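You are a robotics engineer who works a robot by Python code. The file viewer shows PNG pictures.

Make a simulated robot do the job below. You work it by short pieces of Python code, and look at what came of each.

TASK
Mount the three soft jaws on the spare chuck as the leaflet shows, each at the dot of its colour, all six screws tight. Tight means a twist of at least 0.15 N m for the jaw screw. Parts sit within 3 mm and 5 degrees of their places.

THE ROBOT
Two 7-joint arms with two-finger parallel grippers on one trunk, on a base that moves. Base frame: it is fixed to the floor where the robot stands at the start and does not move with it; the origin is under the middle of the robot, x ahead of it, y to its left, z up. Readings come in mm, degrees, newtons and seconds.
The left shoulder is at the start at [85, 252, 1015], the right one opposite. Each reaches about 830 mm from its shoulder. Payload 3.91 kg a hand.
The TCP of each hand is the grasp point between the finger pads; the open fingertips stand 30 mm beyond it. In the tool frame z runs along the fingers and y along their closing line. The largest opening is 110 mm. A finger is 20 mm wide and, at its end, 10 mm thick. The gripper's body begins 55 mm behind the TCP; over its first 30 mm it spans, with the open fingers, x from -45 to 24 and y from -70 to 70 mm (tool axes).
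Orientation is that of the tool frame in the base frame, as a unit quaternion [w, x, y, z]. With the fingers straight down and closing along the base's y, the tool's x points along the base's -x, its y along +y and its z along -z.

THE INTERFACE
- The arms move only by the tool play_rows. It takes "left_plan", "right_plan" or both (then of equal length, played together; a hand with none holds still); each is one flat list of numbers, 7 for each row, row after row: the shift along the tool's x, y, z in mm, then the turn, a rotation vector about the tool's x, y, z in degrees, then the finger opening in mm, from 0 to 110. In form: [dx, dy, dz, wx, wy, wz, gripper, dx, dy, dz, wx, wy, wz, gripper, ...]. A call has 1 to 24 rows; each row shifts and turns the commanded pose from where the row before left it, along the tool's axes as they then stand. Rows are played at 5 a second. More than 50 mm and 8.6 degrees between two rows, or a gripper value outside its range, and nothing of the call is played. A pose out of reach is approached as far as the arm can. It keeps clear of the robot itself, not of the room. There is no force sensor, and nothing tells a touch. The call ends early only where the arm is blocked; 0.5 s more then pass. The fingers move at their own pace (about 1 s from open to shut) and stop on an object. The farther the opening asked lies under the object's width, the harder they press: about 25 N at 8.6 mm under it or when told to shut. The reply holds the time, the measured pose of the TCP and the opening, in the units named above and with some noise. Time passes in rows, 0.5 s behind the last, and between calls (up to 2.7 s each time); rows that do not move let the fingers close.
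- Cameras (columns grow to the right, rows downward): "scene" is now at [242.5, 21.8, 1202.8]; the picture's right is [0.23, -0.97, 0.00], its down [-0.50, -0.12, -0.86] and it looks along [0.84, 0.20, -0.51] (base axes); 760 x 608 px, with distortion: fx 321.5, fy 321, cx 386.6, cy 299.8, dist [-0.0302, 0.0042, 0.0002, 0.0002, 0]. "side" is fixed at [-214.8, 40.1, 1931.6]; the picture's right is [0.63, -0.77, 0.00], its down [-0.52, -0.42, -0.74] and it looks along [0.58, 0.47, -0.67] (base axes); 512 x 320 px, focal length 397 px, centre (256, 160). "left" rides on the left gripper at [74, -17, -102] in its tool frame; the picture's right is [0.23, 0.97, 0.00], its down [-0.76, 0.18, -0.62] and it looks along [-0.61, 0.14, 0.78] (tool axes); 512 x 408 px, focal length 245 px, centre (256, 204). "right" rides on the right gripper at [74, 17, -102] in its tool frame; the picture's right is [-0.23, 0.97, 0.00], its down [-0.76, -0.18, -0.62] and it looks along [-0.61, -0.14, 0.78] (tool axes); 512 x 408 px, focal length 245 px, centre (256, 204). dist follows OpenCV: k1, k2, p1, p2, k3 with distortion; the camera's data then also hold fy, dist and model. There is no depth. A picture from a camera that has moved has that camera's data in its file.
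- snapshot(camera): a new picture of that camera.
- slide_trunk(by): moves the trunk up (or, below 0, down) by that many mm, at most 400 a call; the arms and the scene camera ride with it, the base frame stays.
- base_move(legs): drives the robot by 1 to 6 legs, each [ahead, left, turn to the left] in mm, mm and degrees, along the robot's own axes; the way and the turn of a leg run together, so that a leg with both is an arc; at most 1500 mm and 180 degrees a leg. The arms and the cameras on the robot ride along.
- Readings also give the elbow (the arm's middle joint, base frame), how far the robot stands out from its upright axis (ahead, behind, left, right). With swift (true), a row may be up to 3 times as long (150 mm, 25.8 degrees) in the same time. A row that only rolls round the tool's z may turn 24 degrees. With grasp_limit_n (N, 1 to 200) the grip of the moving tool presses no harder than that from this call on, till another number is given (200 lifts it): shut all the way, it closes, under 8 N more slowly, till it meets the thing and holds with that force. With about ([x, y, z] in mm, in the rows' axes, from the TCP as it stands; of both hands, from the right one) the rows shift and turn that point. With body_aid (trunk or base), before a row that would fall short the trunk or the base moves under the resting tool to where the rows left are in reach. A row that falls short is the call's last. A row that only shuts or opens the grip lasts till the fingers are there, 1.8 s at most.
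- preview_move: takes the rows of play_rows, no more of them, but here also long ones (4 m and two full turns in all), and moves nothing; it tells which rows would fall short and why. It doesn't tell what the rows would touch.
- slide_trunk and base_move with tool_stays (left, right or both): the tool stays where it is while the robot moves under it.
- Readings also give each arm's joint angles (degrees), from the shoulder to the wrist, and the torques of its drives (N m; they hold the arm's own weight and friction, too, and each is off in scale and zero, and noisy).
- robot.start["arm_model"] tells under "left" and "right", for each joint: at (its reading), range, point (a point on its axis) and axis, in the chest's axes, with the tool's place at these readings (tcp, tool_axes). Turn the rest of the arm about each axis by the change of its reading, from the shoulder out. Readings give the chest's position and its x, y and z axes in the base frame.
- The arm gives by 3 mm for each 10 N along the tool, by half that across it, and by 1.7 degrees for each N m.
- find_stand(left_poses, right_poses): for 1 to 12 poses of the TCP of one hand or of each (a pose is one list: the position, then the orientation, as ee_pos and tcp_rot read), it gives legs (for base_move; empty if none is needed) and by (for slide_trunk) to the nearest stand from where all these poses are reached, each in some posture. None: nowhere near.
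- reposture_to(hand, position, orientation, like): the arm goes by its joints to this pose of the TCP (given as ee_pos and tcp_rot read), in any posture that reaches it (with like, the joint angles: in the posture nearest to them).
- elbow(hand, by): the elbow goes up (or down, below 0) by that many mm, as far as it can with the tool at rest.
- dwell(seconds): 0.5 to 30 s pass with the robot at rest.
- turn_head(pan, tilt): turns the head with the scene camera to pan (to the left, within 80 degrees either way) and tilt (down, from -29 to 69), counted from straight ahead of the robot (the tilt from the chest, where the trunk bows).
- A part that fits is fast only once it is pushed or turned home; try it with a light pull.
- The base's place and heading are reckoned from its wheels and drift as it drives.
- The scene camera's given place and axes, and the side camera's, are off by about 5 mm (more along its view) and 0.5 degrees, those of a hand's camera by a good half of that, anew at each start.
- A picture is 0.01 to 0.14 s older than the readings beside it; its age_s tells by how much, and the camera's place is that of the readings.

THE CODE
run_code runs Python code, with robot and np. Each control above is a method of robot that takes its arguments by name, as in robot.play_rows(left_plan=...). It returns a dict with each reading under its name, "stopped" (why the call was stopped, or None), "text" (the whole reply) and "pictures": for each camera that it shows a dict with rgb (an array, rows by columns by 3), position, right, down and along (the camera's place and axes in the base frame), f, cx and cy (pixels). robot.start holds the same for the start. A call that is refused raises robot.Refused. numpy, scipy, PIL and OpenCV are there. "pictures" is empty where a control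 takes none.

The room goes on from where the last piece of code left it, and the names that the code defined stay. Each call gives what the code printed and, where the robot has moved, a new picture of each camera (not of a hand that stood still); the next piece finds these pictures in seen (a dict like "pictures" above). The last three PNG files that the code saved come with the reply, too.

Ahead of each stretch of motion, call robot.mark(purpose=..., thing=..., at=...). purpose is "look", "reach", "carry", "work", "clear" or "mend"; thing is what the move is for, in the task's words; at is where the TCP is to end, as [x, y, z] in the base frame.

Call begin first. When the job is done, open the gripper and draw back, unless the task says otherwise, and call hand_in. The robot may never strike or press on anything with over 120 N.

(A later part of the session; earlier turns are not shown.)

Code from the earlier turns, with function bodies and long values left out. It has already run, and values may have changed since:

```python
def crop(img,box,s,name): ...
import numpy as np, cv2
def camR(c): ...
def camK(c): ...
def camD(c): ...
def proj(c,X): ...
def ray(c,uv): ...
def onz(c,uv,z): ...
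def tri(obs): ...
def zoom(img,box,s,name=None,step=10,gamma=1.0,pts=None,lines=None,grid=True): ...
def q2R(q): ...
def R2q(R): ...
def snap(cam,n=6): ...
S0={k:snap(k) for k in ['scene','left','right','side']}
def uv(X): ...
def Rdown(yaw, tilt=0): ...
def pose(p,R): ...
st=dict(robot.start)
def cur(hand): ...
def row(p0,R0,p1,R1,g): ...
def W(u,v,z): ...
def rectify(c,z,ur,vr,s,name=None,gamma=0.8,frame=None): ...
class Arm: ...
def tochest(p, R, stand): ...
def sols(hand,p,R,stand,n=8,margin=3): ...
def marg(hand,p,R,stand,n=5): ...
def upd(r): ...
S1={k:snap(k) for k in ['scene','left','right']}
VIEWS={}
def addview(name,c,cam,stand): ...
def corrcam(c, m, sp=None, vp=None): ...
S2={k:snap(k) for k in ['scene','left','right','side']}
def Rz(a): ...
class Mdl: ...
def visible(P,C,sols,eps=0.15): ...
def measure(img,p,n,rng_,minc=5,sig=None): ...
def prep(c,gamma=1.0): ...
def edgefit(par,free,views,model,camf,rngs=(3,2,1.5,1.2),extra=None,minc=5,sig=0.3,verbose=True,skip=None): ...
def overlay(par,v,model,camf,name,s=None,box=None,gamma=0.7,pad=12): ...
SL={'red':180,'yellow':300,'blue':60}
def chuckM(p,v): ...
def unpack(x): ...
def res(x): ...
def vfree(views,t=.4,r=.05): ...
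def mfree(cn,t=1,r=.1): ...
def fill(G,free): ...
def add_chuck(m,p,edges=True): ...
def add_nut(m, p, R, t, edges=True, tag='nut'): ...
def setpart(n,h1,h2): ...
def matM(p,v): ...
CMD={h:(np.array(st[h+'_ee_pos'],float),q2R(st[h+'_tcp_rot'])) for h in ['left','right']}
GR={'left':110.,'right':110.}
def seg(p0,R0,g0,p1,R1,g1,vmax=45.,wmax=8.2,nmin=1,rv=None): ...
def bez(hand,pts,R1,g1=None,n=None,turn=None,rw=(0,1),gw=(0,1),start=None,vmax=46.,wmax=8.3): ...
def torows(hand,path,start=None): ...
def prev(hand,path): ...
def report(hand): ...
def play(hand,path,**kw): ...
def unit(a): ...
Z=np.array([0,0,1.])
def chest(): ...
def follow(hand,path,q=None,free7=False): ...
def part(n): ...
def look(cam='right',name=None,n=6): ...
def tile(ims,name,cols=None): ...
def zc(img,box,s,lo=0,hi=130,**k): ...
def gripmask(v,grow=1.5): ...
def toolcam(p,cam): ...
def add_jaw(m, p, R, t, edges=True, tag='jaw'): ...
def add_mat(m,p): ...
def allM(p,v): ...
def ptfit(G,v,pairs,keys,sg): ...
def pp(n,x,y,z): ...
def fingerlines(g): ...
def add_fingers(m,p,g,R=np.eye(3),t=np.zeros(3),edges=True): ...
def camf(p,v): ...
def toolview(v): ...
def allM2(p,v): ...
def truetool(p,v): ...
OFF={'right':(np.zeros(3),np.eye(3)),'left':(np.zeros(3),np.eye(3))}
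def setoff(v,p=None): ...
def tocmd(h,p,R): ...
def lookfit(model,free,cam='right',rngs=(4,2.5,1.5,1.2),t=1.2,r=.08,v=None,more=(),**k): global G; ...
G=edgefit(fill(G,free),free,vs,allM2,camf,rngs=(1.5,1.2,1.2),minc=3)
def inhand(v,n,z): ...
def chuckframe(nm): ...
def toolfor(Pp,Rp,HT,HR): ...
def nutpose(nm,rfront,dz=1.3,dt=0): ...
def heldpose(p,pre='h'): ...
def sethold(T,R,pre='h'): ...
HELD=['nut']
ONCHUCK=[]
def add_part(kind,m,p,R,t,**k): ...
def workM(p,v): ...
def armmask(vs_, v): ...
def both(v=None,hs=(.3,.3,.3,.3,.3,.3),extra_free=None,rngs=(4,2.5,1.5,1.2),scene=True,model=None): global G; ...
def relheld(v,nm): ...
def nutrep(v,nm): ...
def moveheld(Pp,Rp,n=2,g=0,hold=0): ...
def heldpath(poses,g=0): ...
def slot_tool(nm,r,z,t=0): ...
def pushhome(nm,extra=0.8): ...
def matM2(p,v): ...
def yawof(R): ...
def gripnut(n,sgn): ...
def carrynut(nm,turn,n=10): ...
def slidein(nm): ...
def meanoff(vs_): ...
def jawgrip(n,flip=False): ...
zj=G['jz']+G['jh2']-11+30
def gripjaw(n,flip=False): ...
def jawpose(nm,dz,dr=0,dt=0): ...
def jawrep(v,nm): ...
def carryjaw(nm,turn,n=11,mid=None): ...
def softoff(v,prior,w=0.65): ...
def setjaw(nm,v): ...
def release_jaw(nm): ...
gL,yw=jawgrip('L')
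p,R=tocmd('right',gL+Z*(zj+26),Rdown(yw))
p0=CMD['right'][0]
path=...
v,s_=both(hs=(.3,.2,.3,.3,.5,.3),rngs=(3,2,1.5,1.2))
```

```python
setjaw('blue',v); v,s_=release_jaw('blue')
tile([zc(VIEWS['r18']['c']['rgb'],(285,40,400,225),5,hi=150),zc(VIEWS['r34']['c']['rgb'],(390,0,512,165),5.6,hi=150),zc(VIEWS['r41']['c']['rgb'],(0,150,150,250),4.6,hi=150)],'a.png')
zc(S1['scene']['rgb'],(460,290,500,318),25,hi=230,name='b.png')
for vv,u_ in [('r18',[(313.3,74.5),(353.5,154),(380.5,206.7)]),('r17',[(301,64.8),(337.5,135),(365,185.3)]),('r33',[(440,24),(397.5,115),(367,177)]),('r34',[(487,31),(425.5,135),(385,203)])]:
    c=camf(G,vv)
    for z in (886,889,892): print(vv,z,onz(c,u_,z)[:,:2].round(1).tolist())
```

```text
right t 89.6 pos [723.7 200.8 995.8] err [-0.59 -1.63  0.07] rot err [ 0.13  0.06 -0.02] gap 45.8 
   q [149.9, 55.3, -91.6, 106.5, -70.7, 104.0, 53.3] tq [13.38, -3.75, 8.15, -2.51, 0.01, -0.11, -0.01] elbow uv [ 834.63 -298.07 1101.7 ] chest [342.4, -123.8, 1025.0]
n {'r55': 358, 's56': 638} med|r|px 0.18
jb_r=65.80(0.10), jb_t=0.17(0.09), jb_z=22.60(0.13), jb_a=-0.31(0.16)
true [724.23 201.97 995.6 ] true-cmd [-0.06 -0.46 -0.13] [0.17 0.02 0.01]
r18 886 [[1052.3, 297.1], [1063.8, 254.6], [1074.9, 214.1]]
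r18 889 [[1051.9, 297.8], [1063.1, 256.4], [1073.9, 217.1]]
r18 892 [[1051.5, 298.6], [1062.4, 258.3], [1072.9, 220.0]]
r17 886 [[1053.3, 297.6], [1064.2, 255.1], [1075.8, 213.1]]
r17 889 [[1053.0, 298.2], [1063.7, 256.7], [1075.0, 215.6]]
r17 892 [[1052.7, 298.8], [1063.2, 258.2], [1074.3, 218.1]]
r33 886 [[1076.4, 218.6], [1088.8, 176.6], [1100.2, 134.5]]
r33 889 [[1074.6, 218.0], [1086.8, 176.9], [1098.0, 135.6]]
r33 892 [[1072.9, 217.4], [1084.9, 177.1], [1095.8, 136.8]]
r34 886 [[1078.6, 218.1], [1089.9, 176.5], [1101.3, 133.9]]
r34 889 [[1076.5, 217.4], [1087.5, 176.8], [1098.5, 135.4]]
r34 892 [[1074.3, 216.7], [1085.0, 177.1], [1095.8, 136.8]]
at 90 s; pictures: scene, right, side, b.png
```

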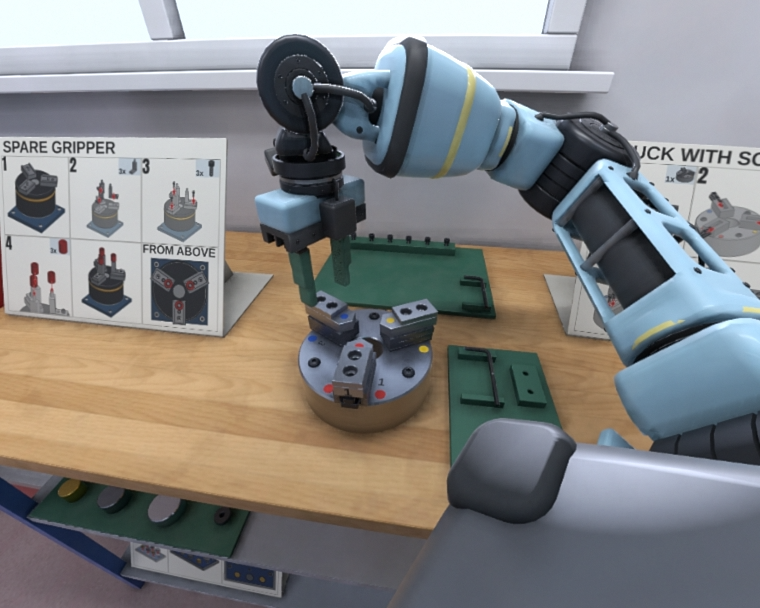

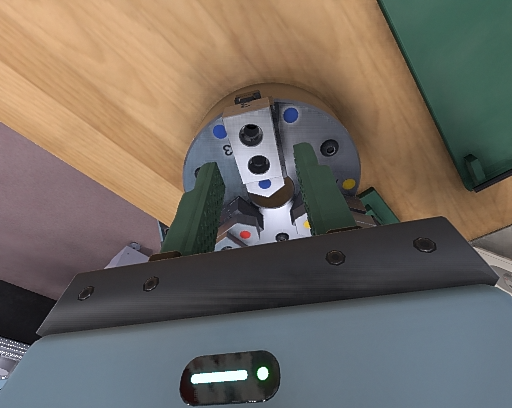

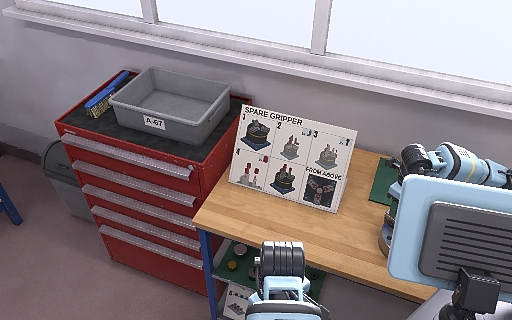

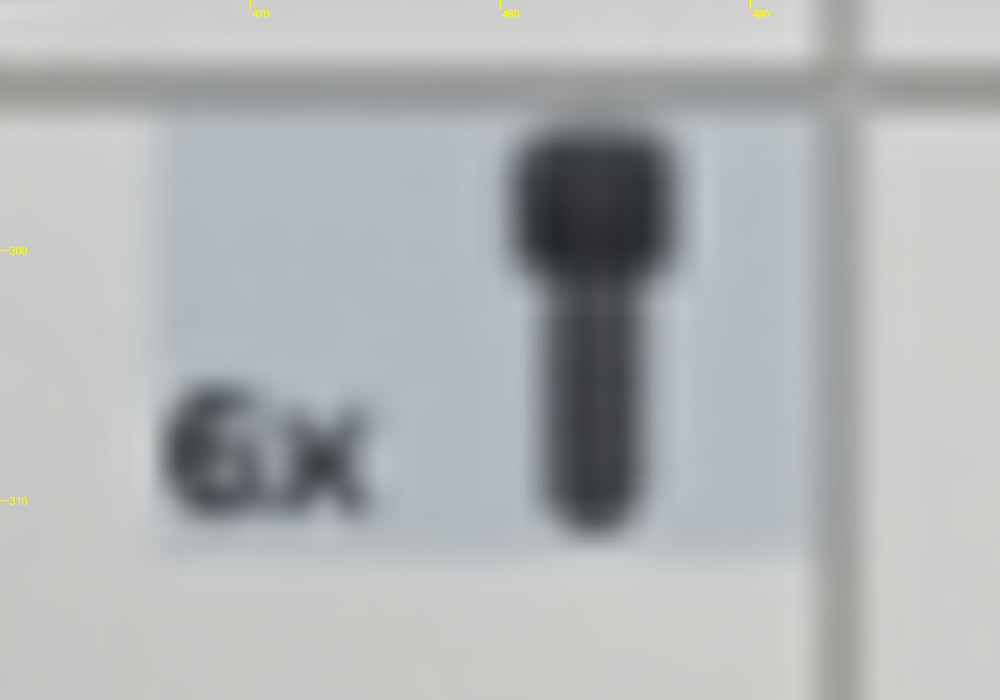

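```python
def add_screw(m,p,R,t,C,edges=True,tag='screw',hexa=None,shank=None,head=None):
    # origin: centre of the head's top; z up
    m.frame(R,t); m.cur=tag; r,h,rs,L=p['sR'],p['sH'],p['sr'],p['sL']
    m.cyl([0,0],r-.05,-h,0,16); m.cyl([0,0],rs-.05,-h-L,-h,12)
    if not edges: return
    m.circ([0,0,0],r,20)
    c=m.R.T@(C-m.t); az=np.degrees(np.arctan2(c[1],c[0])); d=max(np.hypot(c[0],c[1]),r+1)
    hv=h if head is None else min(h,head)
    if head is None: m.circ([0,0,-h],r,7,az-70,az+70)
    for g in (-1,1):
        u_=unit(az+g*np.degrees(np.arccos(r/d)))*r; m.line(u_,u_-[0,0,hv],3,.25)
        if shank:
            u_=unit(az+g*np.degrees(np.arccos(rs/d)))*rs; m.line(u_-[0,0,h],u_-[0,0,h+shank],max(3,int(shank/2)),.08)
    if shank and shank>=L-1.01: m.cur=tag+'tip'; m.circ([0,0,-h-L+.5],rs,5,az-50,az+50)
    if hexa is not None:
        m.cur=tag+'hex'
        for k in range(6): m.line(unit(hexa+60*k)*p['sx'],unit(hexa+60*k+60)*p['sx'],2,.33)
WASON={'r17':'AEYLD','r18':'AEYLD','r33':'YLD','r34':'YLD','r41':'YL','scene2':'ABCYLD'}
INH=[1,2,3,4,5,6]
def holdM(p,v):
    m=Mdl(); add_mat(m,p); C=camf(p,v)['position']
    for n in WASON.get(v,''):
        if n in 'YLD': add_jaw(m,p,Rz(p[n+'a']),[p[n+'x'],p[n+'y'],p['jz']],tag=n)
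        else: add_nut(m,p,Rz(p[n+'a']),[p[n+'x'],p[n+'y'],p['mz']],tag=n)
    for i in INH: add_screw(m,p,np.eye(3),[p['s%dx'%i],p['s%dy'%i],p['sz']],C,tag='s%d'%i,shank=5)
    return m.done()
for i in range(1,7): G['s%dx'%i],G['s%dy'%i]=1041+11*(i-1),338.8-40.5*(i-1)
G.update(sR=6.5,sH=8.,sr=4.,sL=24.,sz=890.5,sx=3.5,ha=G['ha']-1,hb=G['hb']-3)
Gs=dict(G); Gs.update(Dx=1020.6,Dy=119.8)
vs=list(WASON)
free={k:(None,2) for k in 'sR sH sr sz ha hb hc hd hh'.split()}; free.update({'s%d%s'%(i,k):(None,3) for i in range(1,7) for k in 'xy'})
free.update({k:(Gs[k],v_[1]) for k,v_ in vfree(vs,.7,.05).items()})
Gs=edgefit(Gs,free,vs,holdM,camf,rngs=(4,3,2,1.5,1.2),minc=3)
for k in free:
    if not k.startswith('_'): G[k]=Gs[k]
tile([overlay(Gs,'r18',holdM,camf,None,box=(270,40,410,230),s=4.5,gamma=.6),overlay(Gs,'r33',holdM,camf,None,box=(335,0,475,190),s=4.5,gamma=.6),overlay(Gs,'r41',holdM,camf,None,box=(0,110,150,260),s=4.2,gamma=.6)],'a.png')
```

```text
n {'r17': 411, 'r18': 328, 'r33': 251, 'r34': 214, 'r41': 314, 'scene2': 937} med|r|px 0.21
sR=6.36(0.02), sH=13.10(0.10), sr=4.00(2.00), sz=890.76(0.10), ha=201.71(0.07), hb=233.67(0.09), hc=64.59(0.41), hd=315.57(0.61), hh=18.11(0.15), s1x=1040.28(0.80), s1y=338.66(0.61), s2x=1052.36(0.07), s2y=298.05(0.07), s3x=1063.43(0.08), s3y=257.36(0.08), s4x=1074.44(0.08), s4y=216.56(0.07), s5x=1085.36(0.10), s5y=175.80(0.08), s6x=1096.26(0.12), s6y=135.02(0.11)
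at 90 s; pictures: a.png
```

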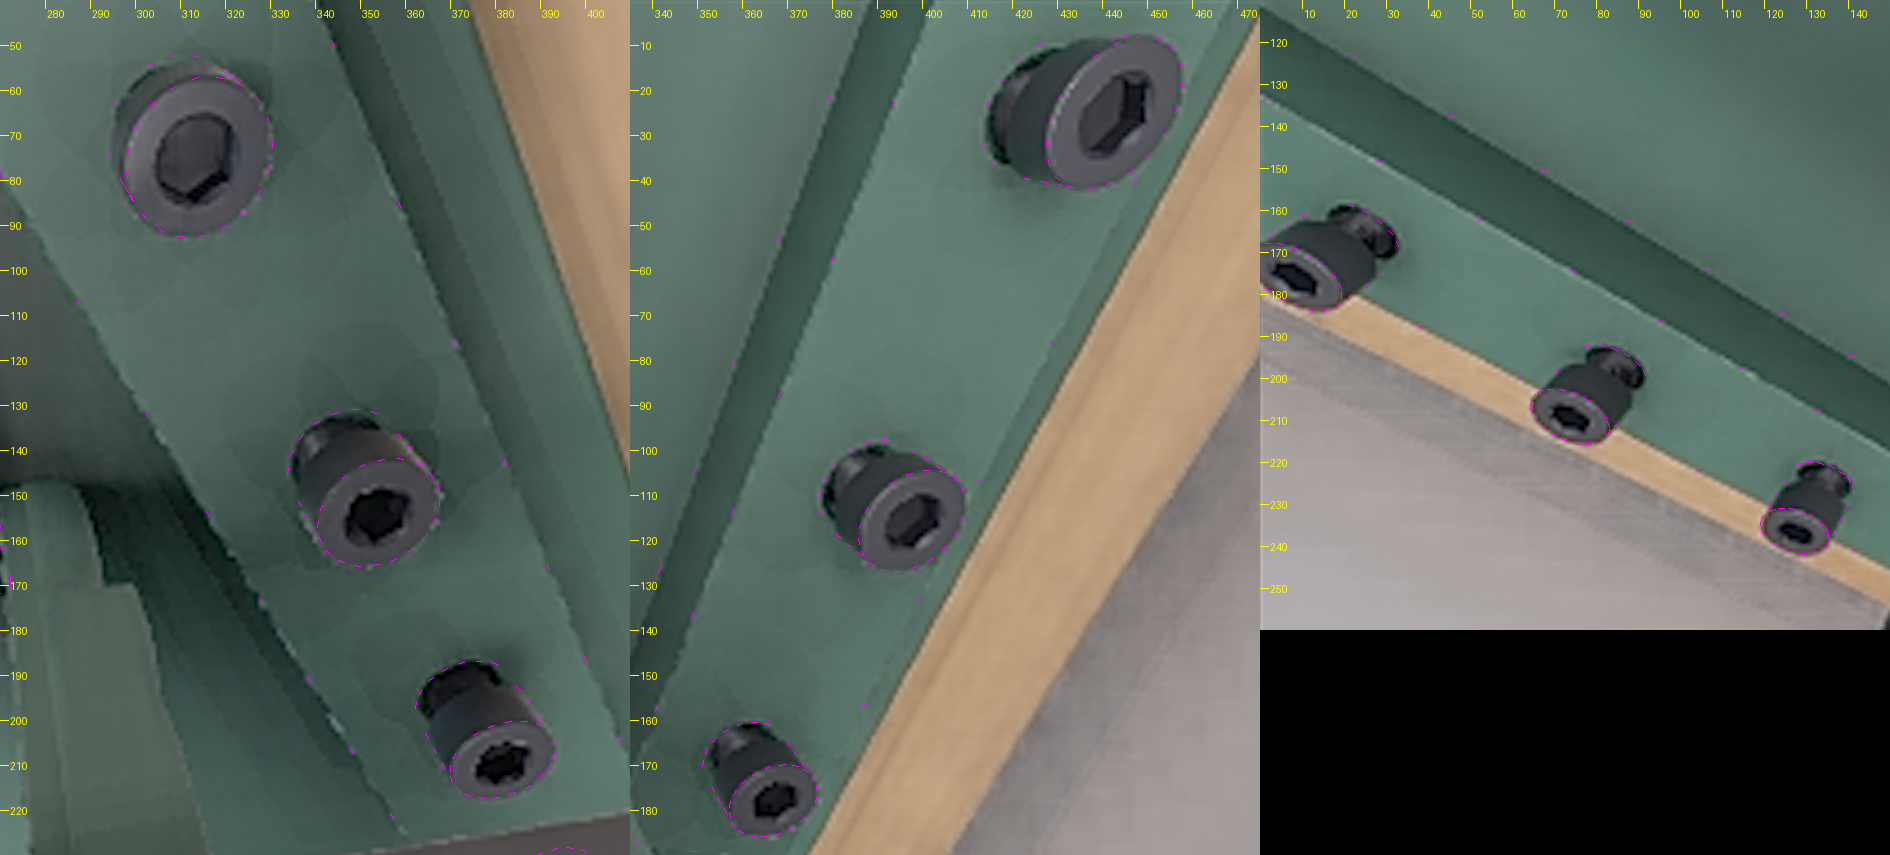

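```python
G.update(sH=8.,sR=6.45,sr=4.,sL=24.)
def holdM(p,v):
    m=Mdl(); add_mat(m,p); C=camf(p,v)['position']
    for i in INH: add_screw(m,p,np.eye(3),[p['s%dx'%i],p['s%dy'%i],p['sz']],C,tag='s%d'%i,head=7.5)
    return m.done()
def spos(i): return np.array([G['s%dx'%i],G['s%dy'%i],G['sz']])
OV=4.5
def screwgrip(i,yaw,tilt=0,up=0):
    R=Rdown(yaw,tilt); return spos(i)+Z*up-R[:,2]*(30-OV),R
pt,Rt=screwgrip(6,25,up=0); robot.mark(purpose='reach',thing='jaw screw',at=[float(x) for x in pt])
OFF['right']=(np.array([.3,0,-.6]),np.eye(3))
p,R=tocmd('right',*screwgrip(6,25,up=18)); p0=CMD['right'][0]
path=bez('right',[p0+Z*20+(p-p0)*.25,p+Z*70,p],R,24,turn=25-yawof(CMD['right'][1]),rw=(0,.95),wmax=8.5)
print(len(path),prev('right',path)); print([ (q.round(0),round(e,1)) for q,e,_ in follow('right',path)[-1:]])
play('right',path)
v=lookfit(holdM,{'s6x':(None,.5),'s6y':(None,.5)})
overlay(G,v,holdM,camf,'a.png',box=(180,60,512,240),gamma=.6)
```

```text
17 every row is in reach
[(array([ 142.,   68.,  -93.,   52.,  -93.,  103., -146.]), np.float64(0.0))]
STOPPED stopped in row 16 (right hand): the arm was blocked; the commanded pose is now the measured one clock: 93.1
left_ee_pos: [116.0, 246.0, 1172.2]
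left_tcp_rot: [0.0, -0.613, 0.79, 0.001]
left_finger_gap: 110.2
left_joint angles: [28.4, 133.9, 43.7, 100.8, 141.5, -106.0, 39.0]
left_joint torques: [9.9, 6.54, 5.67, -4.89, 0.08, 0.05, 0.0]
left_elbow: [-106.6, 60.5, 1254.5]
right_ee_pos: [1053.1, 141.6, 974.2]
right_tcp_rot: [-0.001, -0.059, 0.998, 0.002]
right_finger_gap: 26.1
right_joint angles: [144.5, 69.7, -89.8, 62.2, -92.5, 109.4, -119.0]
right_joint torques: [12.19, -5.31, 7.68, -1.43, 0.05, -0.1, 0.0]
right_elbow: [913.5, -115.1, 1060.0]
right joints allow a turn about the tool's z of: [290.0, -50.0]
trunk travel left (down, up): [-273.0, 242.0]
robot x, y, heading: [321.5, -189.7, 75.7]
stands out: [564.0, 320.0, 560.0, 670.0]
chest position: [341.1, -123.9, 1024.1]
chest axes: [[0.2053, 0.7933, -0.5732], [-0.9682, 0.2501, -0.0007], [0.1428, 0.5551, 0.8194]]
head pan, tilt: [-51.9, 36.1]
stopped in row 16 (right hand): the arm was blocked; the commanded pose is now the measured one
right t 93.1 pos [1053.1  141.6  974.2] err [-42.86   6.58  39.34] rot err [  0.2    0.16 -18.23] gap 26.1 
   q [144.5, 69.7, -89.8, 62.2, -92.5, 109.4, -119.0] tq [12.19, -5.31, 7.68, -1.43, 0.05, -0.1, 0.0] elbow uv [ 842.54 -371.28 1060.  ] chest [341.1, -123.9, 1024.1]
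n {'r57': 150} med|r|px 0.13
s6x=1096.07(0.23), s6y=134.82(0.21), _r57_0=-0.24(0.30), _r57_1=0.24(0.27), _r57_2=1.94(0.23), _r57_3=-0.02(0.07), _r57_4=-0.00(0.07), _r57_5=-0.05(0.05)
true [1053.62  142.15  972.84] true-cmd [ 0.52  0.55 -1.36] [ 0.01 -0.01 -0.09]
at 93 s; pictures: scene, right, side, a.png
```

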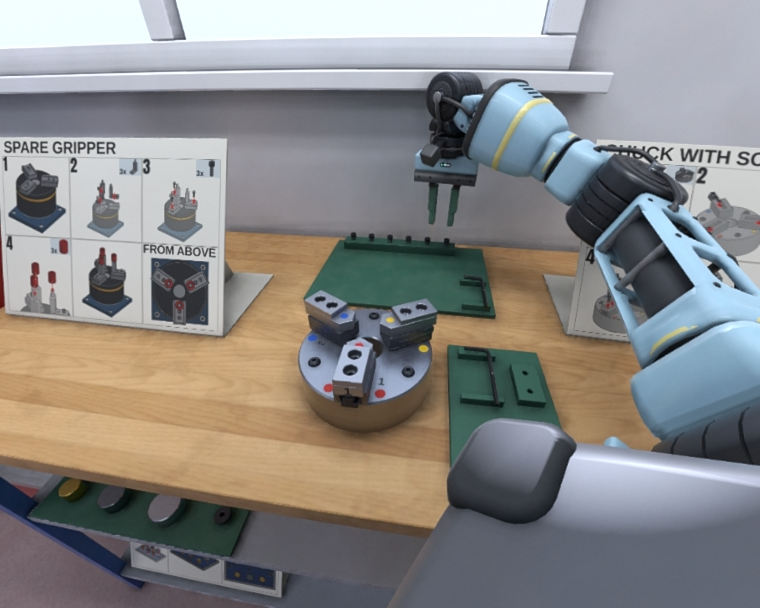

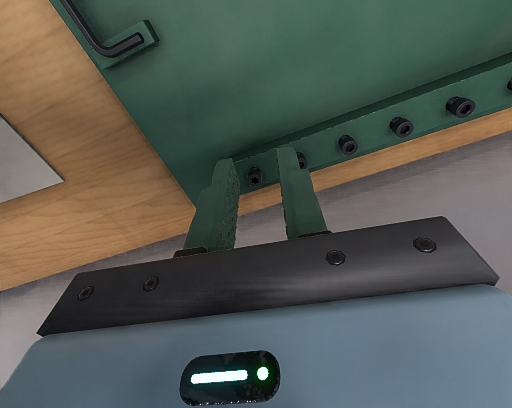

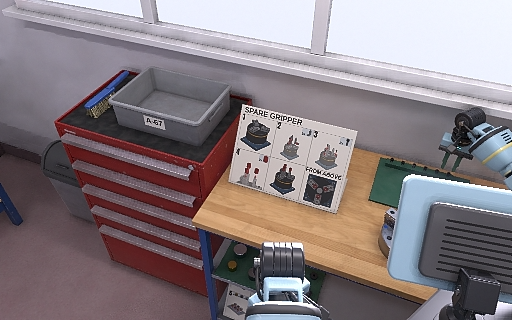

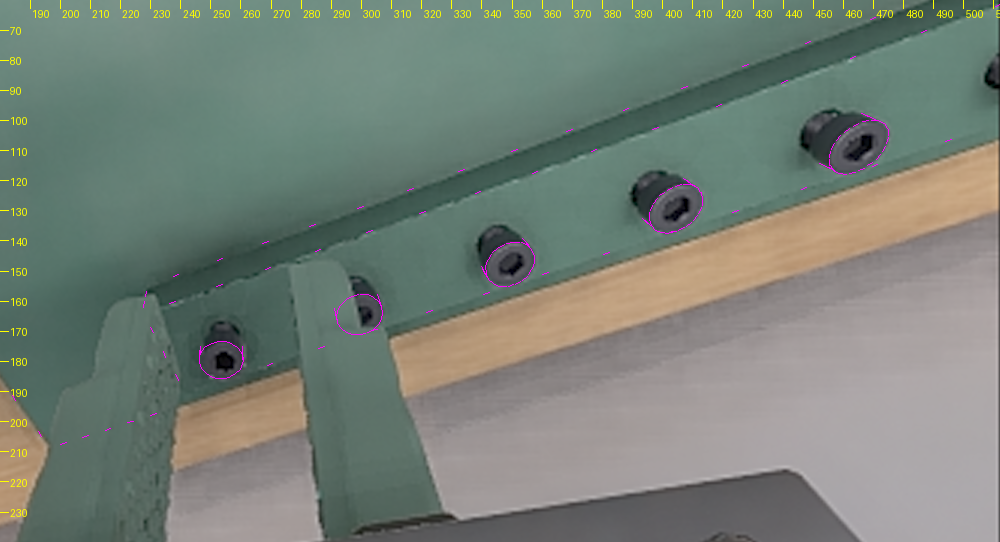

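```python
s_=look('scene')
tile([zoom(S0['scene']['rgb'],(470,95,530,150),9),zoom(S1['scene']['rgb'],(375,100,435,155),9),zoom(S2['scene']['rgb'],(572,55,632,110),9)],'a.png')
zoom(VIEWS[s_]['c']['rgb'],(400,50,560,240),5,'b.png')
for p_,R_,g in path[-6:]: print(uv(p_)[0].round(1),round(yawof(R_),1))
```

```text
[1014.3 -145.9  984.1] -8.2
[1036.  -156.9  978.6] -0.2
[1055.7 -166.9  971.4] 7.8
[1072.6 -175.5  962.1] 15.8
[1084.7 -181.6  949.5] 23.8
[1088.9 -183.7  934.9] 25.0
at 93 s; pictures: a.png, b.png
```

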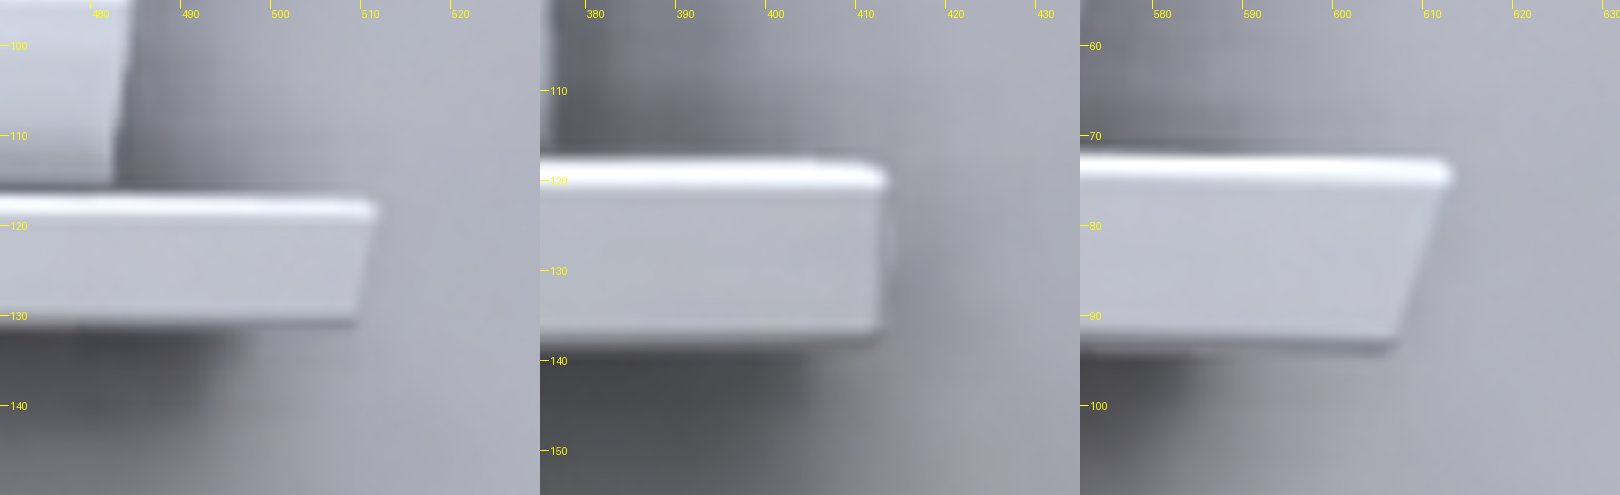

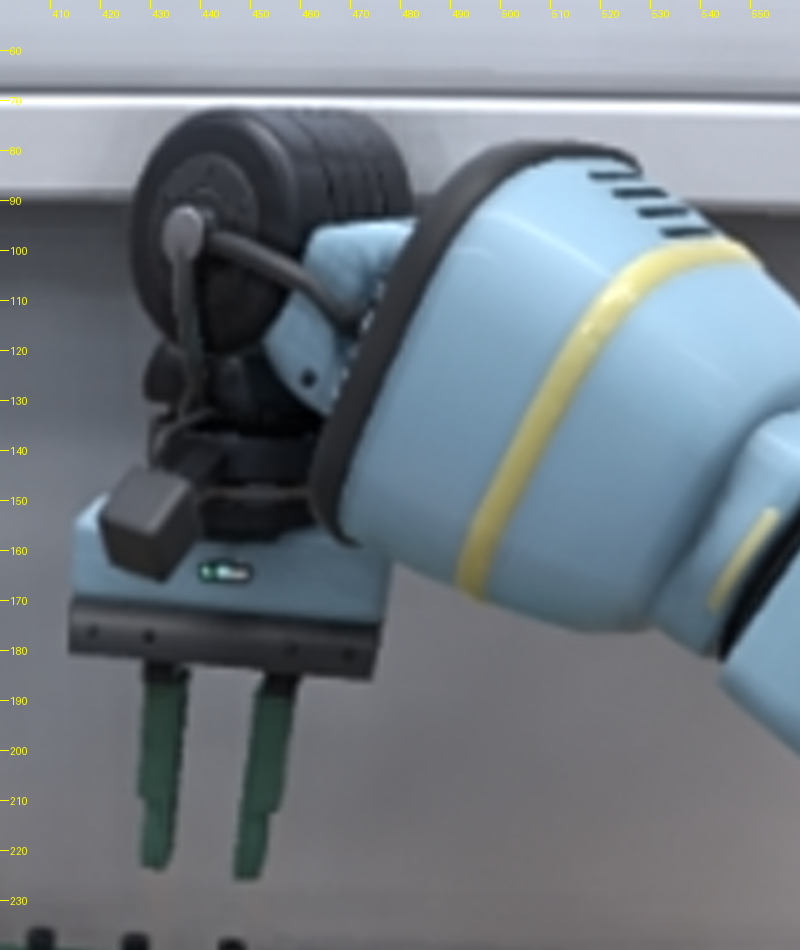

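```python
for nm,o in dict(top=[('scene0',(511.5,118.6)),('scene1',(413.2,120.3)),('scene2',(613,74.6))],bot=[('scene0',(509.3,131)),('scene1',(412.7,137.8)),('scene2',(607,93.6))]).items():
    X,e=tri([(camf(G,v_),u_) for v_,u_ in o]); print(nm,X,uv(X),e)
c=camf(G,'scene2'); 
# sill's lower front edge at other columns, at the corner's height
X,_=tri([(camf(G,v_),u_) for v_,u_ in [('scene0',(509.3,131)),('scene1',(412.7,137.8)),('scene2',(607,93.6))]])
print('bench back edge',uv(onz(camf(G,'r57'),[(240,220),(350,180),(500,130)],851)))
print('holder dir',G['ma'])
```

```text
top [1159.31  -89.17 1196.96] [[1085.51 -416.66 1196.96]] [array([0.1 , 0.02]), array([-0.  , -0.33]), array([-0.24,  0.31])]
bot [1160.47  -89.27 1170.7 ] [[1086.6  -417.08 1170.7 ]] [array([ 0.25, -0.11]), array([-0.  , -0.07]), array([-0.43,  0.23])]
bench back edge [[1160.04 -233.1   851.  ]
 [1154.09  -97.59  851.  ]
 [1153.05   43.25  851.  ]]
holder dir 15.113777570689095
at 93 s; pictures: none, as the robot has not moved
```

```python
TILT=25.; OV=5.
def screwhold():
    up=np.array([-np.sin(np.radians(TILT)),0,-np.cos(np.radians(TILT))])
    return np.array([5.,0,30])+OV*up
def screwgrip(i,yaw,up=0):
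    R=Rdown(yaw,TILT); return spos(i)+Z*up-R@screwhold(),R
def sillgap(path):
    n=unit(15.1); o=np.array([1160,-89.2,0]); out=[]
    for p_,R_,g in path:
        w=p_-190*R_[:,2]; du=(o-w)@n; dz=max(0,1170-w[2],w[2]-1197); out.append(np.hypot(max(du,0),dz)-50)
    return np.round(out)
CMD['right']=(CMD['right'][0],CMD['right'][1]); GR['right']=26.
print('now',sillgap([(*CMD['right'],0)]))
pt,Rt=screwgrip(6,22); robot.mark(purpose='mend',thing='jaw screw',at=[float(x) for x in pt])
OFF['right']=(np.array([.4,.3,-1.]),np.eye(3))
p,R=tocmd('right',*screwgrip(6,22,up=17)); p0=CMD['right'][0]
path=bez('right',[p0+(p-p0)*[.1,.1,.35],p+Z*15,p],R,24,turn=22-yawof(CMD['right'][1]),rw=(0,.8),n=6)
print(len(path),prev('right',path),sillgap(path)); print([ (q.round(0),round(e,1)) for q,e,_ in follow('right',path)[-1:]])
play('right',path)
v=lookfit(holdM,{'s6x':(None,.3),'s6y':(None,.3)})
overlay(G,v,holdM,camf,'a.png',box=(180,60,512,240),gamma=.6)
```

```text
now [-7.]
6 every row is in reach [ 9. 22. 34. 48. 60. 62.]
[(array([ 142.,   83.,  -93.,   85., -109.,   89., -126.]), np.float64(0.0))]
right t 94.9 pos [1088.8  131.1  931.7] err [ 0.69 -0.37 -1.36] rot err [-0.19  0.03 -0.43] gap 23.8 
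   q [140.3, 82.6, -91.8, 85.2, -109.9, 89.1, -125.8] tq [10.08, -5.14, 8.14, -0.35, -0.19, -0.13, 0.08] elbow uv [ 832.19 -442.07 1032.  ] chest [342.1, -124.6, 1024.4]
n {'r59': 147} med|r|px 0.12
s6x=1096.26(0.16), s6y=135.00(0.14), _r59_0=-0.01(0.21), _r59_1=-0.86(0.21), _r59_2=0.53(0.18), _r59_3=-0.02(0.07), _r59_4=0.04(0.06), _r59_5=-0.05(0.04)
true [1089.42  131.4   929.95] true-cmd [ 1.31 -0.07 -3.11] [-0.07  0.08 -0.28]
at 95 s; pictures: scene, right, side, a.png
```

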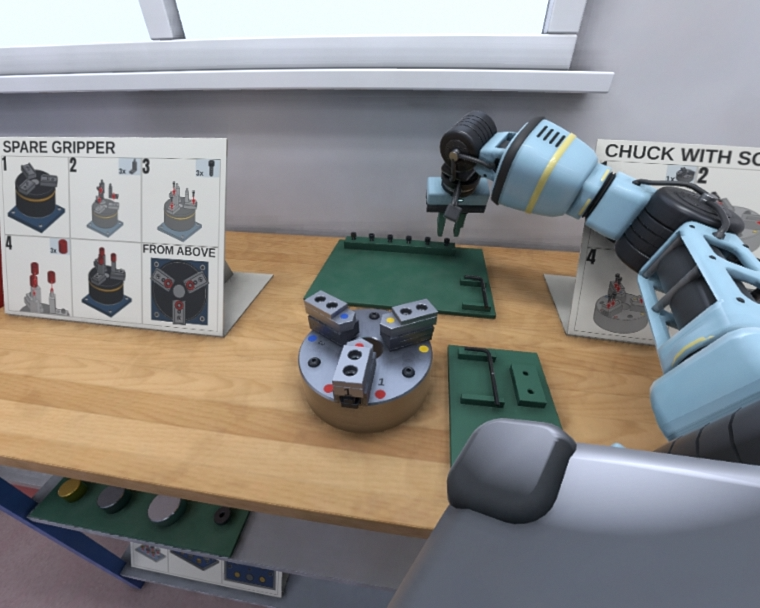

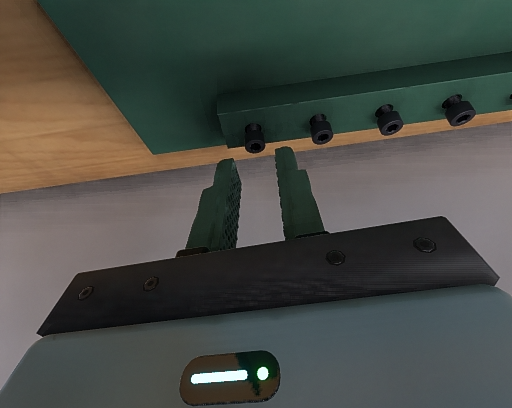

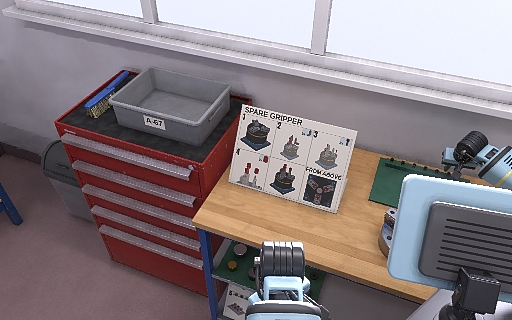

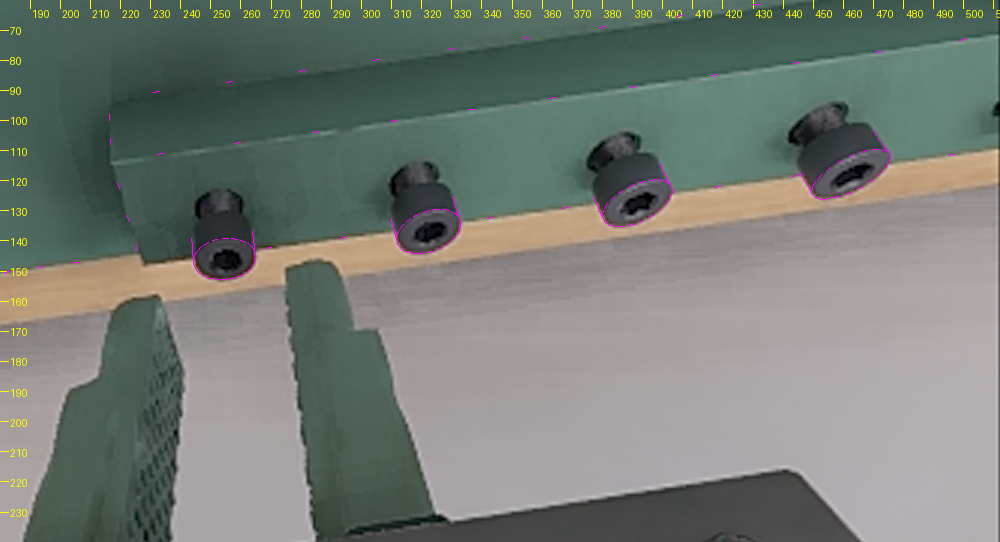

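```python
def gripscrew(i,yaw):
    robot.mark(purpose='reach',thing='jaw screw',at=[float(x) for x in screwgrip(i,yaw)[0]])
    p,R=tocmd('right',*screwgrip(i,yaw)); go=GR['right']
    play('right',[(p+Z*7,R,go),(p+Z*2,R,go-2),(p,R,go-5),(p,R,go-5),(p,R,0)])
    v=lookfit(holdM,{'s%dx'%i:(None,.4),'s%dy'%i:(None,.4)},rngs=(3,2,1.5,1.2))
    pt,Rt=truetool(G,v); T=Rt.T@(spos(i)-pt); print('in hand',T,'planned',screwhold()); sethold(T,Rt.T@Rz(yaw)); HELD[0]='screw'
    overlay(G,v,holdM,camf,'a.png',box=(200,100,400,220),gamma=.6); INH.remove(i)
gripscrew(6,22)
```

```text
right t 96.3 pos [1086.8  133.5  917.5] err [-0.6   1.48 -0.67] rot err [-0.19 -0.02 -0.34] gap 11.4 
   q [138.7, 83.1, -92.3, 86.0, -109.9, 87.2, -125.1] tq [10.33, -4.11, 8.79, 0.08, -0.26, -0.19, 0.03] elbow uv [ 831.74 -440.79 1025.4 ] chest [342.1, -124.6, 1024.4]
n {'r60': 124} med|r|px 0.11
s6x=1096.26(0.28), s6y=135.03(0.39), _r60_0=0.12(0.20), _r60_1=-2.10(0.20), _r60_2=1.06(0.18), _r60_3=-0.05(0.07), _r60_4=-0.01(0.06), _r60_5=0.04(0.04)
true [1087.81  132.48  915.75] true-cmd [ 0.41  0.46 -2.41] [-0.23  0.11 -0.28]
in hand [ 2.55 -0.74 26.38] planned [ 2.89  0.   25.47]
at 96 s; pictures: scene, right, side, a.png
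```

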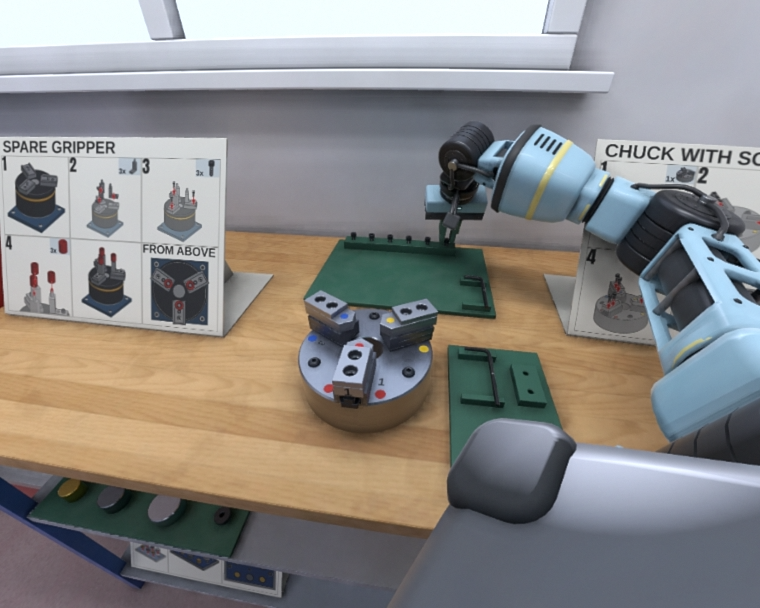

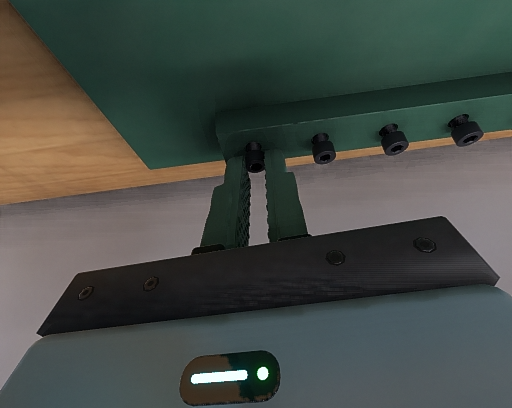

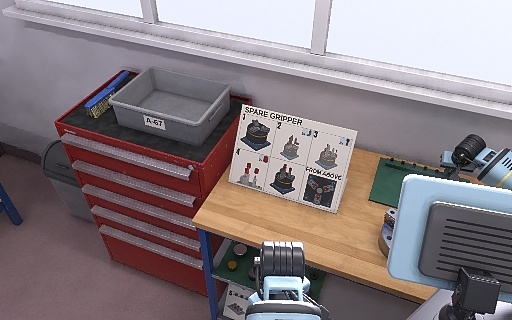

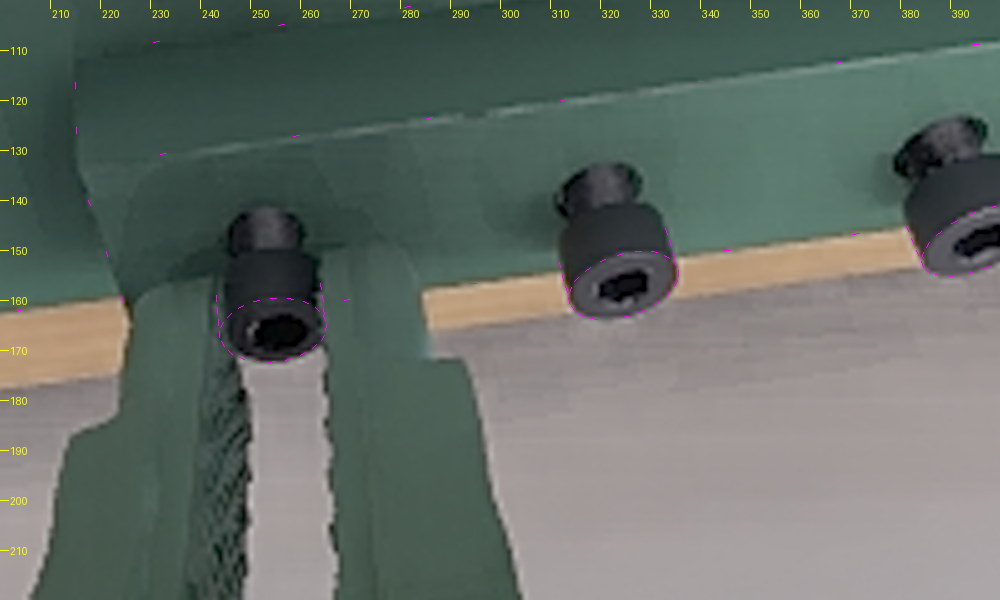

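```python
def holepos(nm,k,p=None):
    # centre of the counterbore's mouth; k=+1 outer, -1 inner
    p=p or G; pre='j'+nm[0]+'_'; o,Rc=np.array([p['cx'],p['cy'],p['cz']]),Rz(p['ca']+SL[nm])
    return o+Rc@(np.array([p[pre+'r'],p[pre+'t'],p[pre+'z']+p['jh2']])+Rz(p[pre+'a'])@np.array([k*p['hp']/2,0,0]))
SCREWS=[]
def workM(p,v):
    m=Mdl(); add_chuck(m,p); C=camf(p,v)['position']
    if HELD[0]:
        vv=VIEWS[v].get('with',v); pt,Rt=truetool(p,vv); T,R=heldpose(p)
        if HELD[0]=='screw': add_screw(m,p,Rt@R,pt+Rt@T,C,tag='held',shank=p['sL']-1,head=7.5)
        else: add_part(HELD[0],m,p,Rt@R,pt+Rt@T,tag='held')
        add_fingers(m,p,VIEWS[vv]['gap'],Rt,pt,edges=False)
    for kind,pre,nm in ONCHUCK:
        o,Rc=np.array([p['cx'],p['cy'],p['cz']]),Rz(p['ca']+SL[nm])
        add_part(kind,m,p,Rc@Rz(p[pre+'a']+(180 if kind=='jaw' else 0)),o+Rc@np.array([p[pre+'r'],p[pre+'t'],p[pre+'z']]),tag=pre)
    for nm,k in SCREWS:
        pre=sname(nm,k); add_screw(m,p,np.eye(3),holepos(nm,k,p)+[p[pre+'x'],p[pre+'y'],p[pre+'z']],C,tag=pre,head=max(.5,p[pre+'z']),hexa=p.get(pre+'h'))
    return m.done()
def sname(nm,k): return 'w'+nm[0]+('o' if k>0 else 'i')+'_'
def screwpose(nm,k,tipz,yaw): return holepos(nm,k)+Z*(tipz+G['sH']+G['sL']),Rz(yaw)
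def screwrep(v,nm,k):
    pt,Rt=truetool(G,v); T,R=heldpose(G); h=pt+Rt@T; ax=(Rt@R)[:,2]; o=holepos(nm,k)
    print('head-hole',h-o,'tip-hole',h-ax*(G['sH']+G['sL'])-o,'lean deg',np.degrees(ax[:2]))
def carryscrew(nm,k,yaw):
    G['hy']=0.; T,R=heldpose(G); pt,Rt=toolfor(*screwpose(nm,k,6,yaw),T,R); pe,_=toolfor(*screwpose(nm,k,-23,yaw),T,R)
    robot.mark(purpose='carry',thing='jaw screw',at=[float(x) for x in pe])
    p0,R0=CMD['right']; OFF['right']=(OFF['right'][0]*[.5,.5,1]+[-.3,-.1,0],np.eye(3))
    p,R=tocmd('right',pt,Rt); back=-unit(yawof(R0))
    path=[(p0+Z*6,R0,0),(p0+Z*16,R0,0),(p0+Z*28,R0,0)]
    path+=bez('right',[p0+Z*60+back*15,p+Z*55+(p0-p)*[.2,.2,0],p+Z*5],R,turn=yaw-yawof(R0),rw=(.1,.9),n=9,start=path[-1])+[(p,R,0)]
    print(len(path),prev('right',path),'sill',sillgap(path).min()); print([ (q.round(0),round(e,1)) for q,e,_ in follow('right',path)[-1:]])
    return path
path=carryscrew('yellow',1,-10); play('right',path)
v,s_=both(hs=(.4,.4,.4,1.5,1.5,.01),extra_free={'sL':(24,1.5),'sr':(4,.2)}); screwrep(v,'yellow',1)
tile([overlay(G,v,workM,camf,None,box=(190,50,330,200),s=6),overlay(G,s_,workM,camf,None,box=(380,255,460,345),s=10)],'a.png')
```

```text
14 right hand would fall short: row 9, 10, 11, 12 (row 9: joint 1, 6 at its end (1 is at the shoulder); short by 26.0 mm and 2.0 degrees; another posture of the arm reaches the last pose; with body_aid the robot looks for a place from which the rows are in reach) sill 56.0
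[(array([ 169.,   62., -106.,  129.,  -74.,  114.,  -33.]), np.float64(18.0))]
right t 98.8 pos [ 910.9  110.3 1019. ] err [156.23  21.7    5.56] rot err [-0.05 -0.16 13.95] gap 11.4 
   q [168.5, 76.4, -107.2, 112.4, -97.1, 115.6, -81.1] tq [8.43, -9.71, 8.14, -2.2, -0.25, -0.02, -0.05] elbow uv [ 831.07 -423.06 1077.9 ] chest [342.4, -124.5, 1024.1]
n {'r61': 29, 's62': 681} med|r|px 0.16
sL=23.95(0.45), sr=3.87(0.07), hx=2.50(0.22), hy=-0.15(0.22), hz=26.37(0.35), hrx=1.38(0.63), hry=-0.35(0.88), hrz=-0.00(0.01)
true [ 911.02  110.86 1017.35] true-cmd [156.35  22.26   3.91] [ 0.14 -0.15 14.09]
head-hole [156.69  24.21  44.37] tip-hole [157.    23.62  12.43] lean deg [-0.56  1.06]
at 99 s; pictures: scene, right, side, a.png
```

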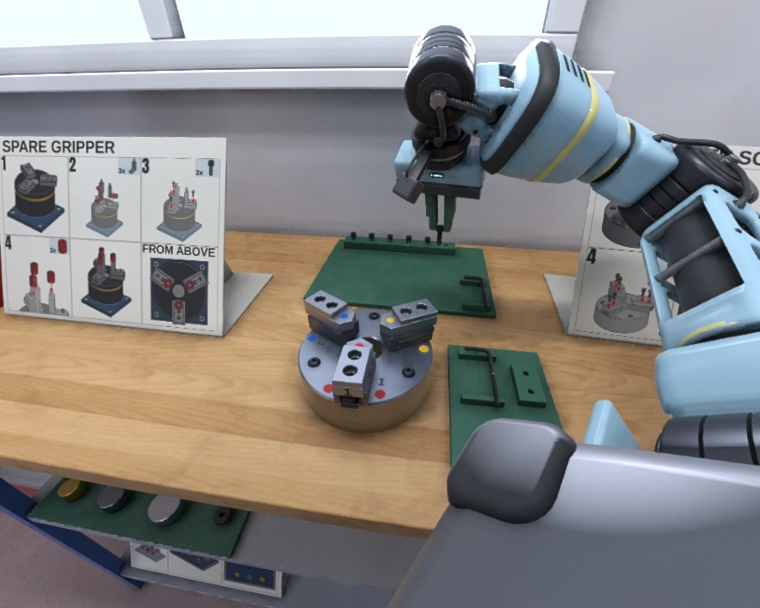

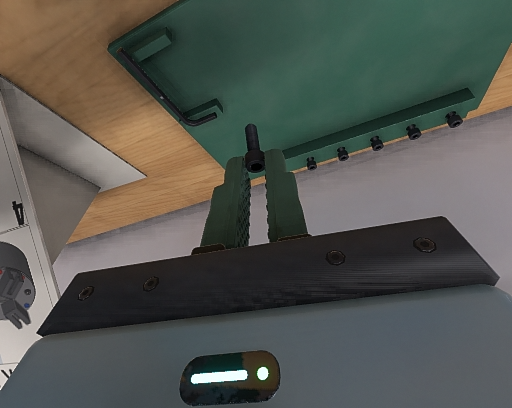

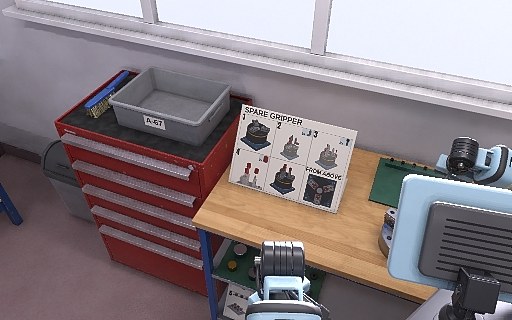

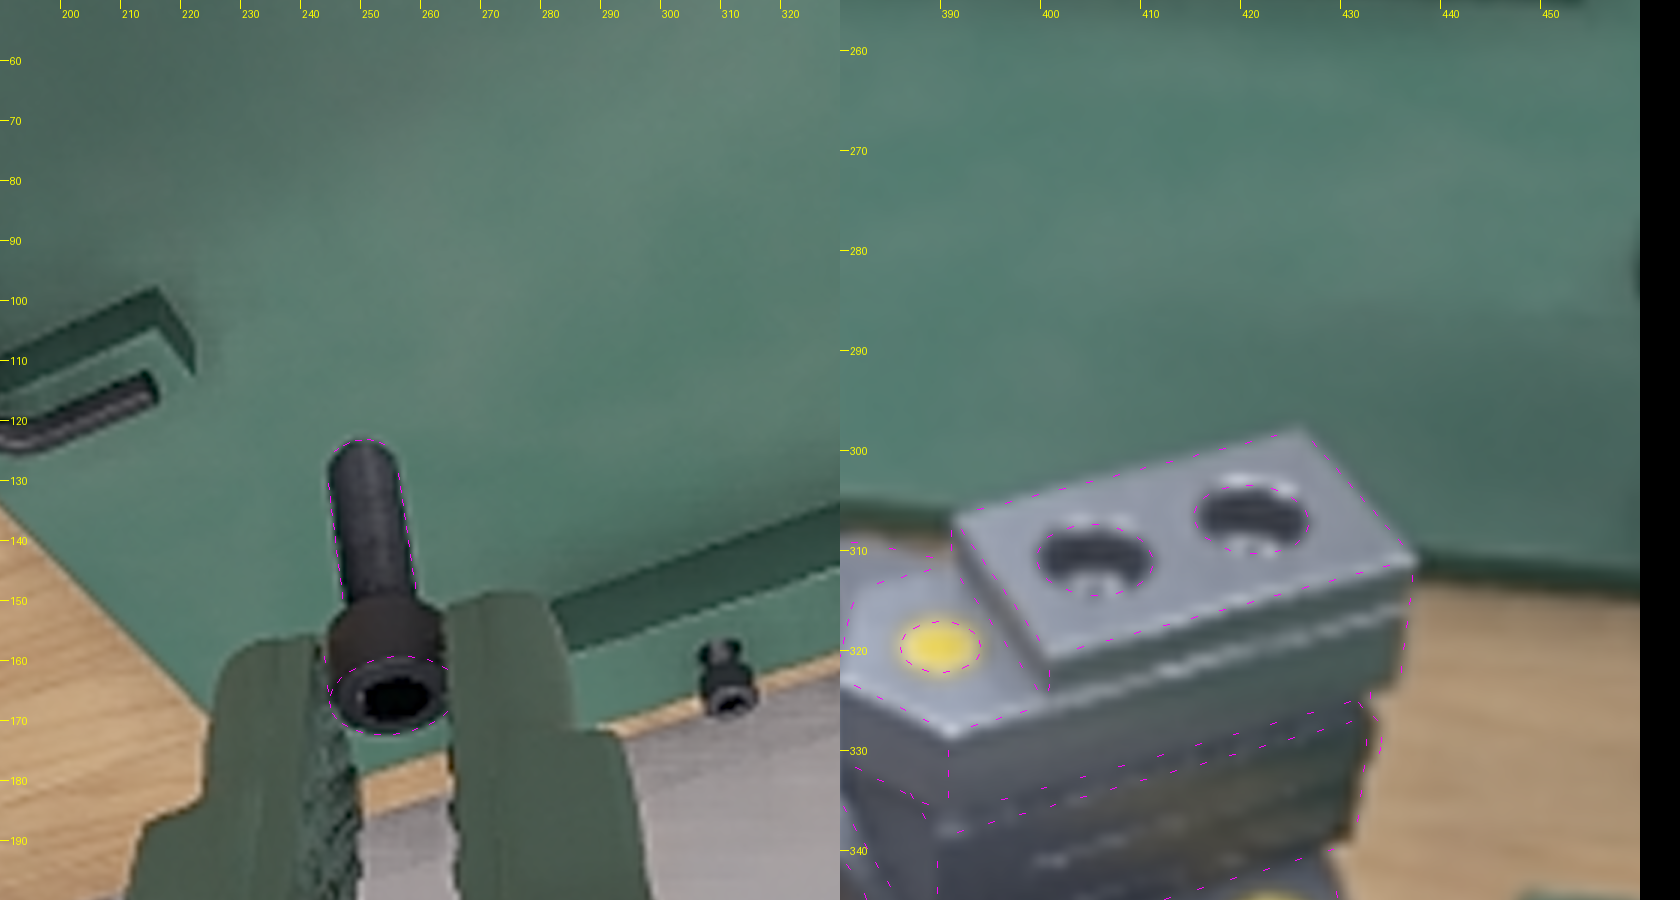

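```python
print(robot.preview_move(right_plan=[0,0,0,0,0,0,0])['text'])
pt,Rt=truetool(G,v); print(cur('right')[0],pt,yawof(Rt),[ (i,p_.round(1),round(yawof(R_),1)) for i,(p_,R_,g) in enumerate(path)][6:10])
CMD['right']=(pt-np.array([0,0,-2.]),Rt); VIEWS[v]['cmd']=CMD['right']; OFF['right']=(np.array([0,0,-2.]),np.eye(3))
T,R=heldpose(G); p0,R0=CMD['right']
for nm,k in [('yellow',1),('yellow',-1),('red',-1),('red',1),('blue',1),('blue',-1)]:
    for yaw in {'yellow':[40,60,90,105],'red':[20,35,50,62],'blue':[35,50,75]}[nm]:
        p,Rr=toolfor(*screwpose(nm,k,6,yaw),T,R)
        pa=bez('right',[p+Z*25+(p0-p)*[.3,.3,0],p],Rr,turn=yaw-yawof(R0),rw=(0,.8))
        pa+=seg(p,Rr,0,p-Z*30,Rr,0,nmin=2); f=follow('right',pa)
        print(nm,k,yaw,f[-3][0].round(0),round(max(e for _,e,_ in f),1),prev('right',pa)[:110])
```

```text
every row is in reach
[ 910.9  110.3 1019. ] [ 911.02  110.86 1017.35] 4.079361737820955 [(6, array([ 967.9,  114.8, 1005. ]), np.float64(10.2)), (7, array([ 927.4,  109.8, 1016.6]), np.float64(6.2)), (8, array([ 886.2,  104.7, 1025.9]), np.float64(2.1)), (9, array([ 846.2,   99.9, 1031.7]), np.float64(-1.9))]
yellow 1 40 [169.  76. -96. 138. -81. 108. -85.] 3.0 every row is in reach
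yellow 1 60 [ 169.   82.  -95.  139.  -80.  102. -109.] 0.9 every row is in reach
yellow 1 90 [ 169.   89.  -95.  135.  -74.   95. -145.] 0.0 every row is in reach
yellow 1 105 [ 169.   90.  -96.  132.  -69.   93. -163.] 0.0 every row is in reach
yellow -1 40 [169.  71. -98. 137. -80. 106. -82.] 2.3 every row is in reach
yellow -1 60 [ 169.   77.  -96.  138.  -80.  100. -105.] 0.5 every row is in reach
yellow -1 90 [ 168.   85.  -96.  135.  -74.   93. -141.] 0.0 every row is in reach
yellow -1 105 [ 168.   86.  -97.  132.  -70.   91. -160.] 0.0 every row is in reach
red -1 20 [168.  46. -99. 132. -71. 105. -44.] 6.3 every row is in reach
red -1 35 [168.  50. -97. 136. -74. 102. -59.] 3.5 every row is in reach
red -1 50 [168.  55. -96. 138. -76.  98. -74.] 1.4 every row is in reach
red -1 62 [168.  59. -95. 140. -76.  94. -88.] 0.2 every row is in reach
red 1 20 [168.  43. -98. 133. -69. 104. -40.] 6.7 every row is in reach
red 1 35 [168.  47. -96. 137. -72. 101. -54.] 4.3 every row is in reach
red 1 50 [168.  51. -94. 139. -74.  97. -70.] 1.9 every row is in reach
red 1 62 [168.  55. -94. 141. -74.  94. -83.] 4.7 right hand would fall short: row 11 (row 11: joint 4 at its end (1 is at the shoulder); short by 7.0 mm and 0.
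blue 1 35 [ 163.   52. -103.  118.  -86.   99.  -78.] 0.0 every row is in reach
blue 1 50 [ 163.   57. -102.  121.  -87.   94.  -94.] 0.0 every row is in reach
blue 1 75 [ 163.   63. -102.  121.  -84.   86. -122.] 0.0 every row is in reach
blue -1 35 [ 164.   54. -102.  123.  -85.  100.  -76.] 0.0 every row is in reach
blue -1 50 [ 164.   58. -102.  125.  -86.   95.  -91.] 0.0 every row is in reach
blue -1 75 [ 164.   65. -101.  126.  -83.   88. -120.] 0.0 every row is in reach
at 99 s; pictures: scene, side
```

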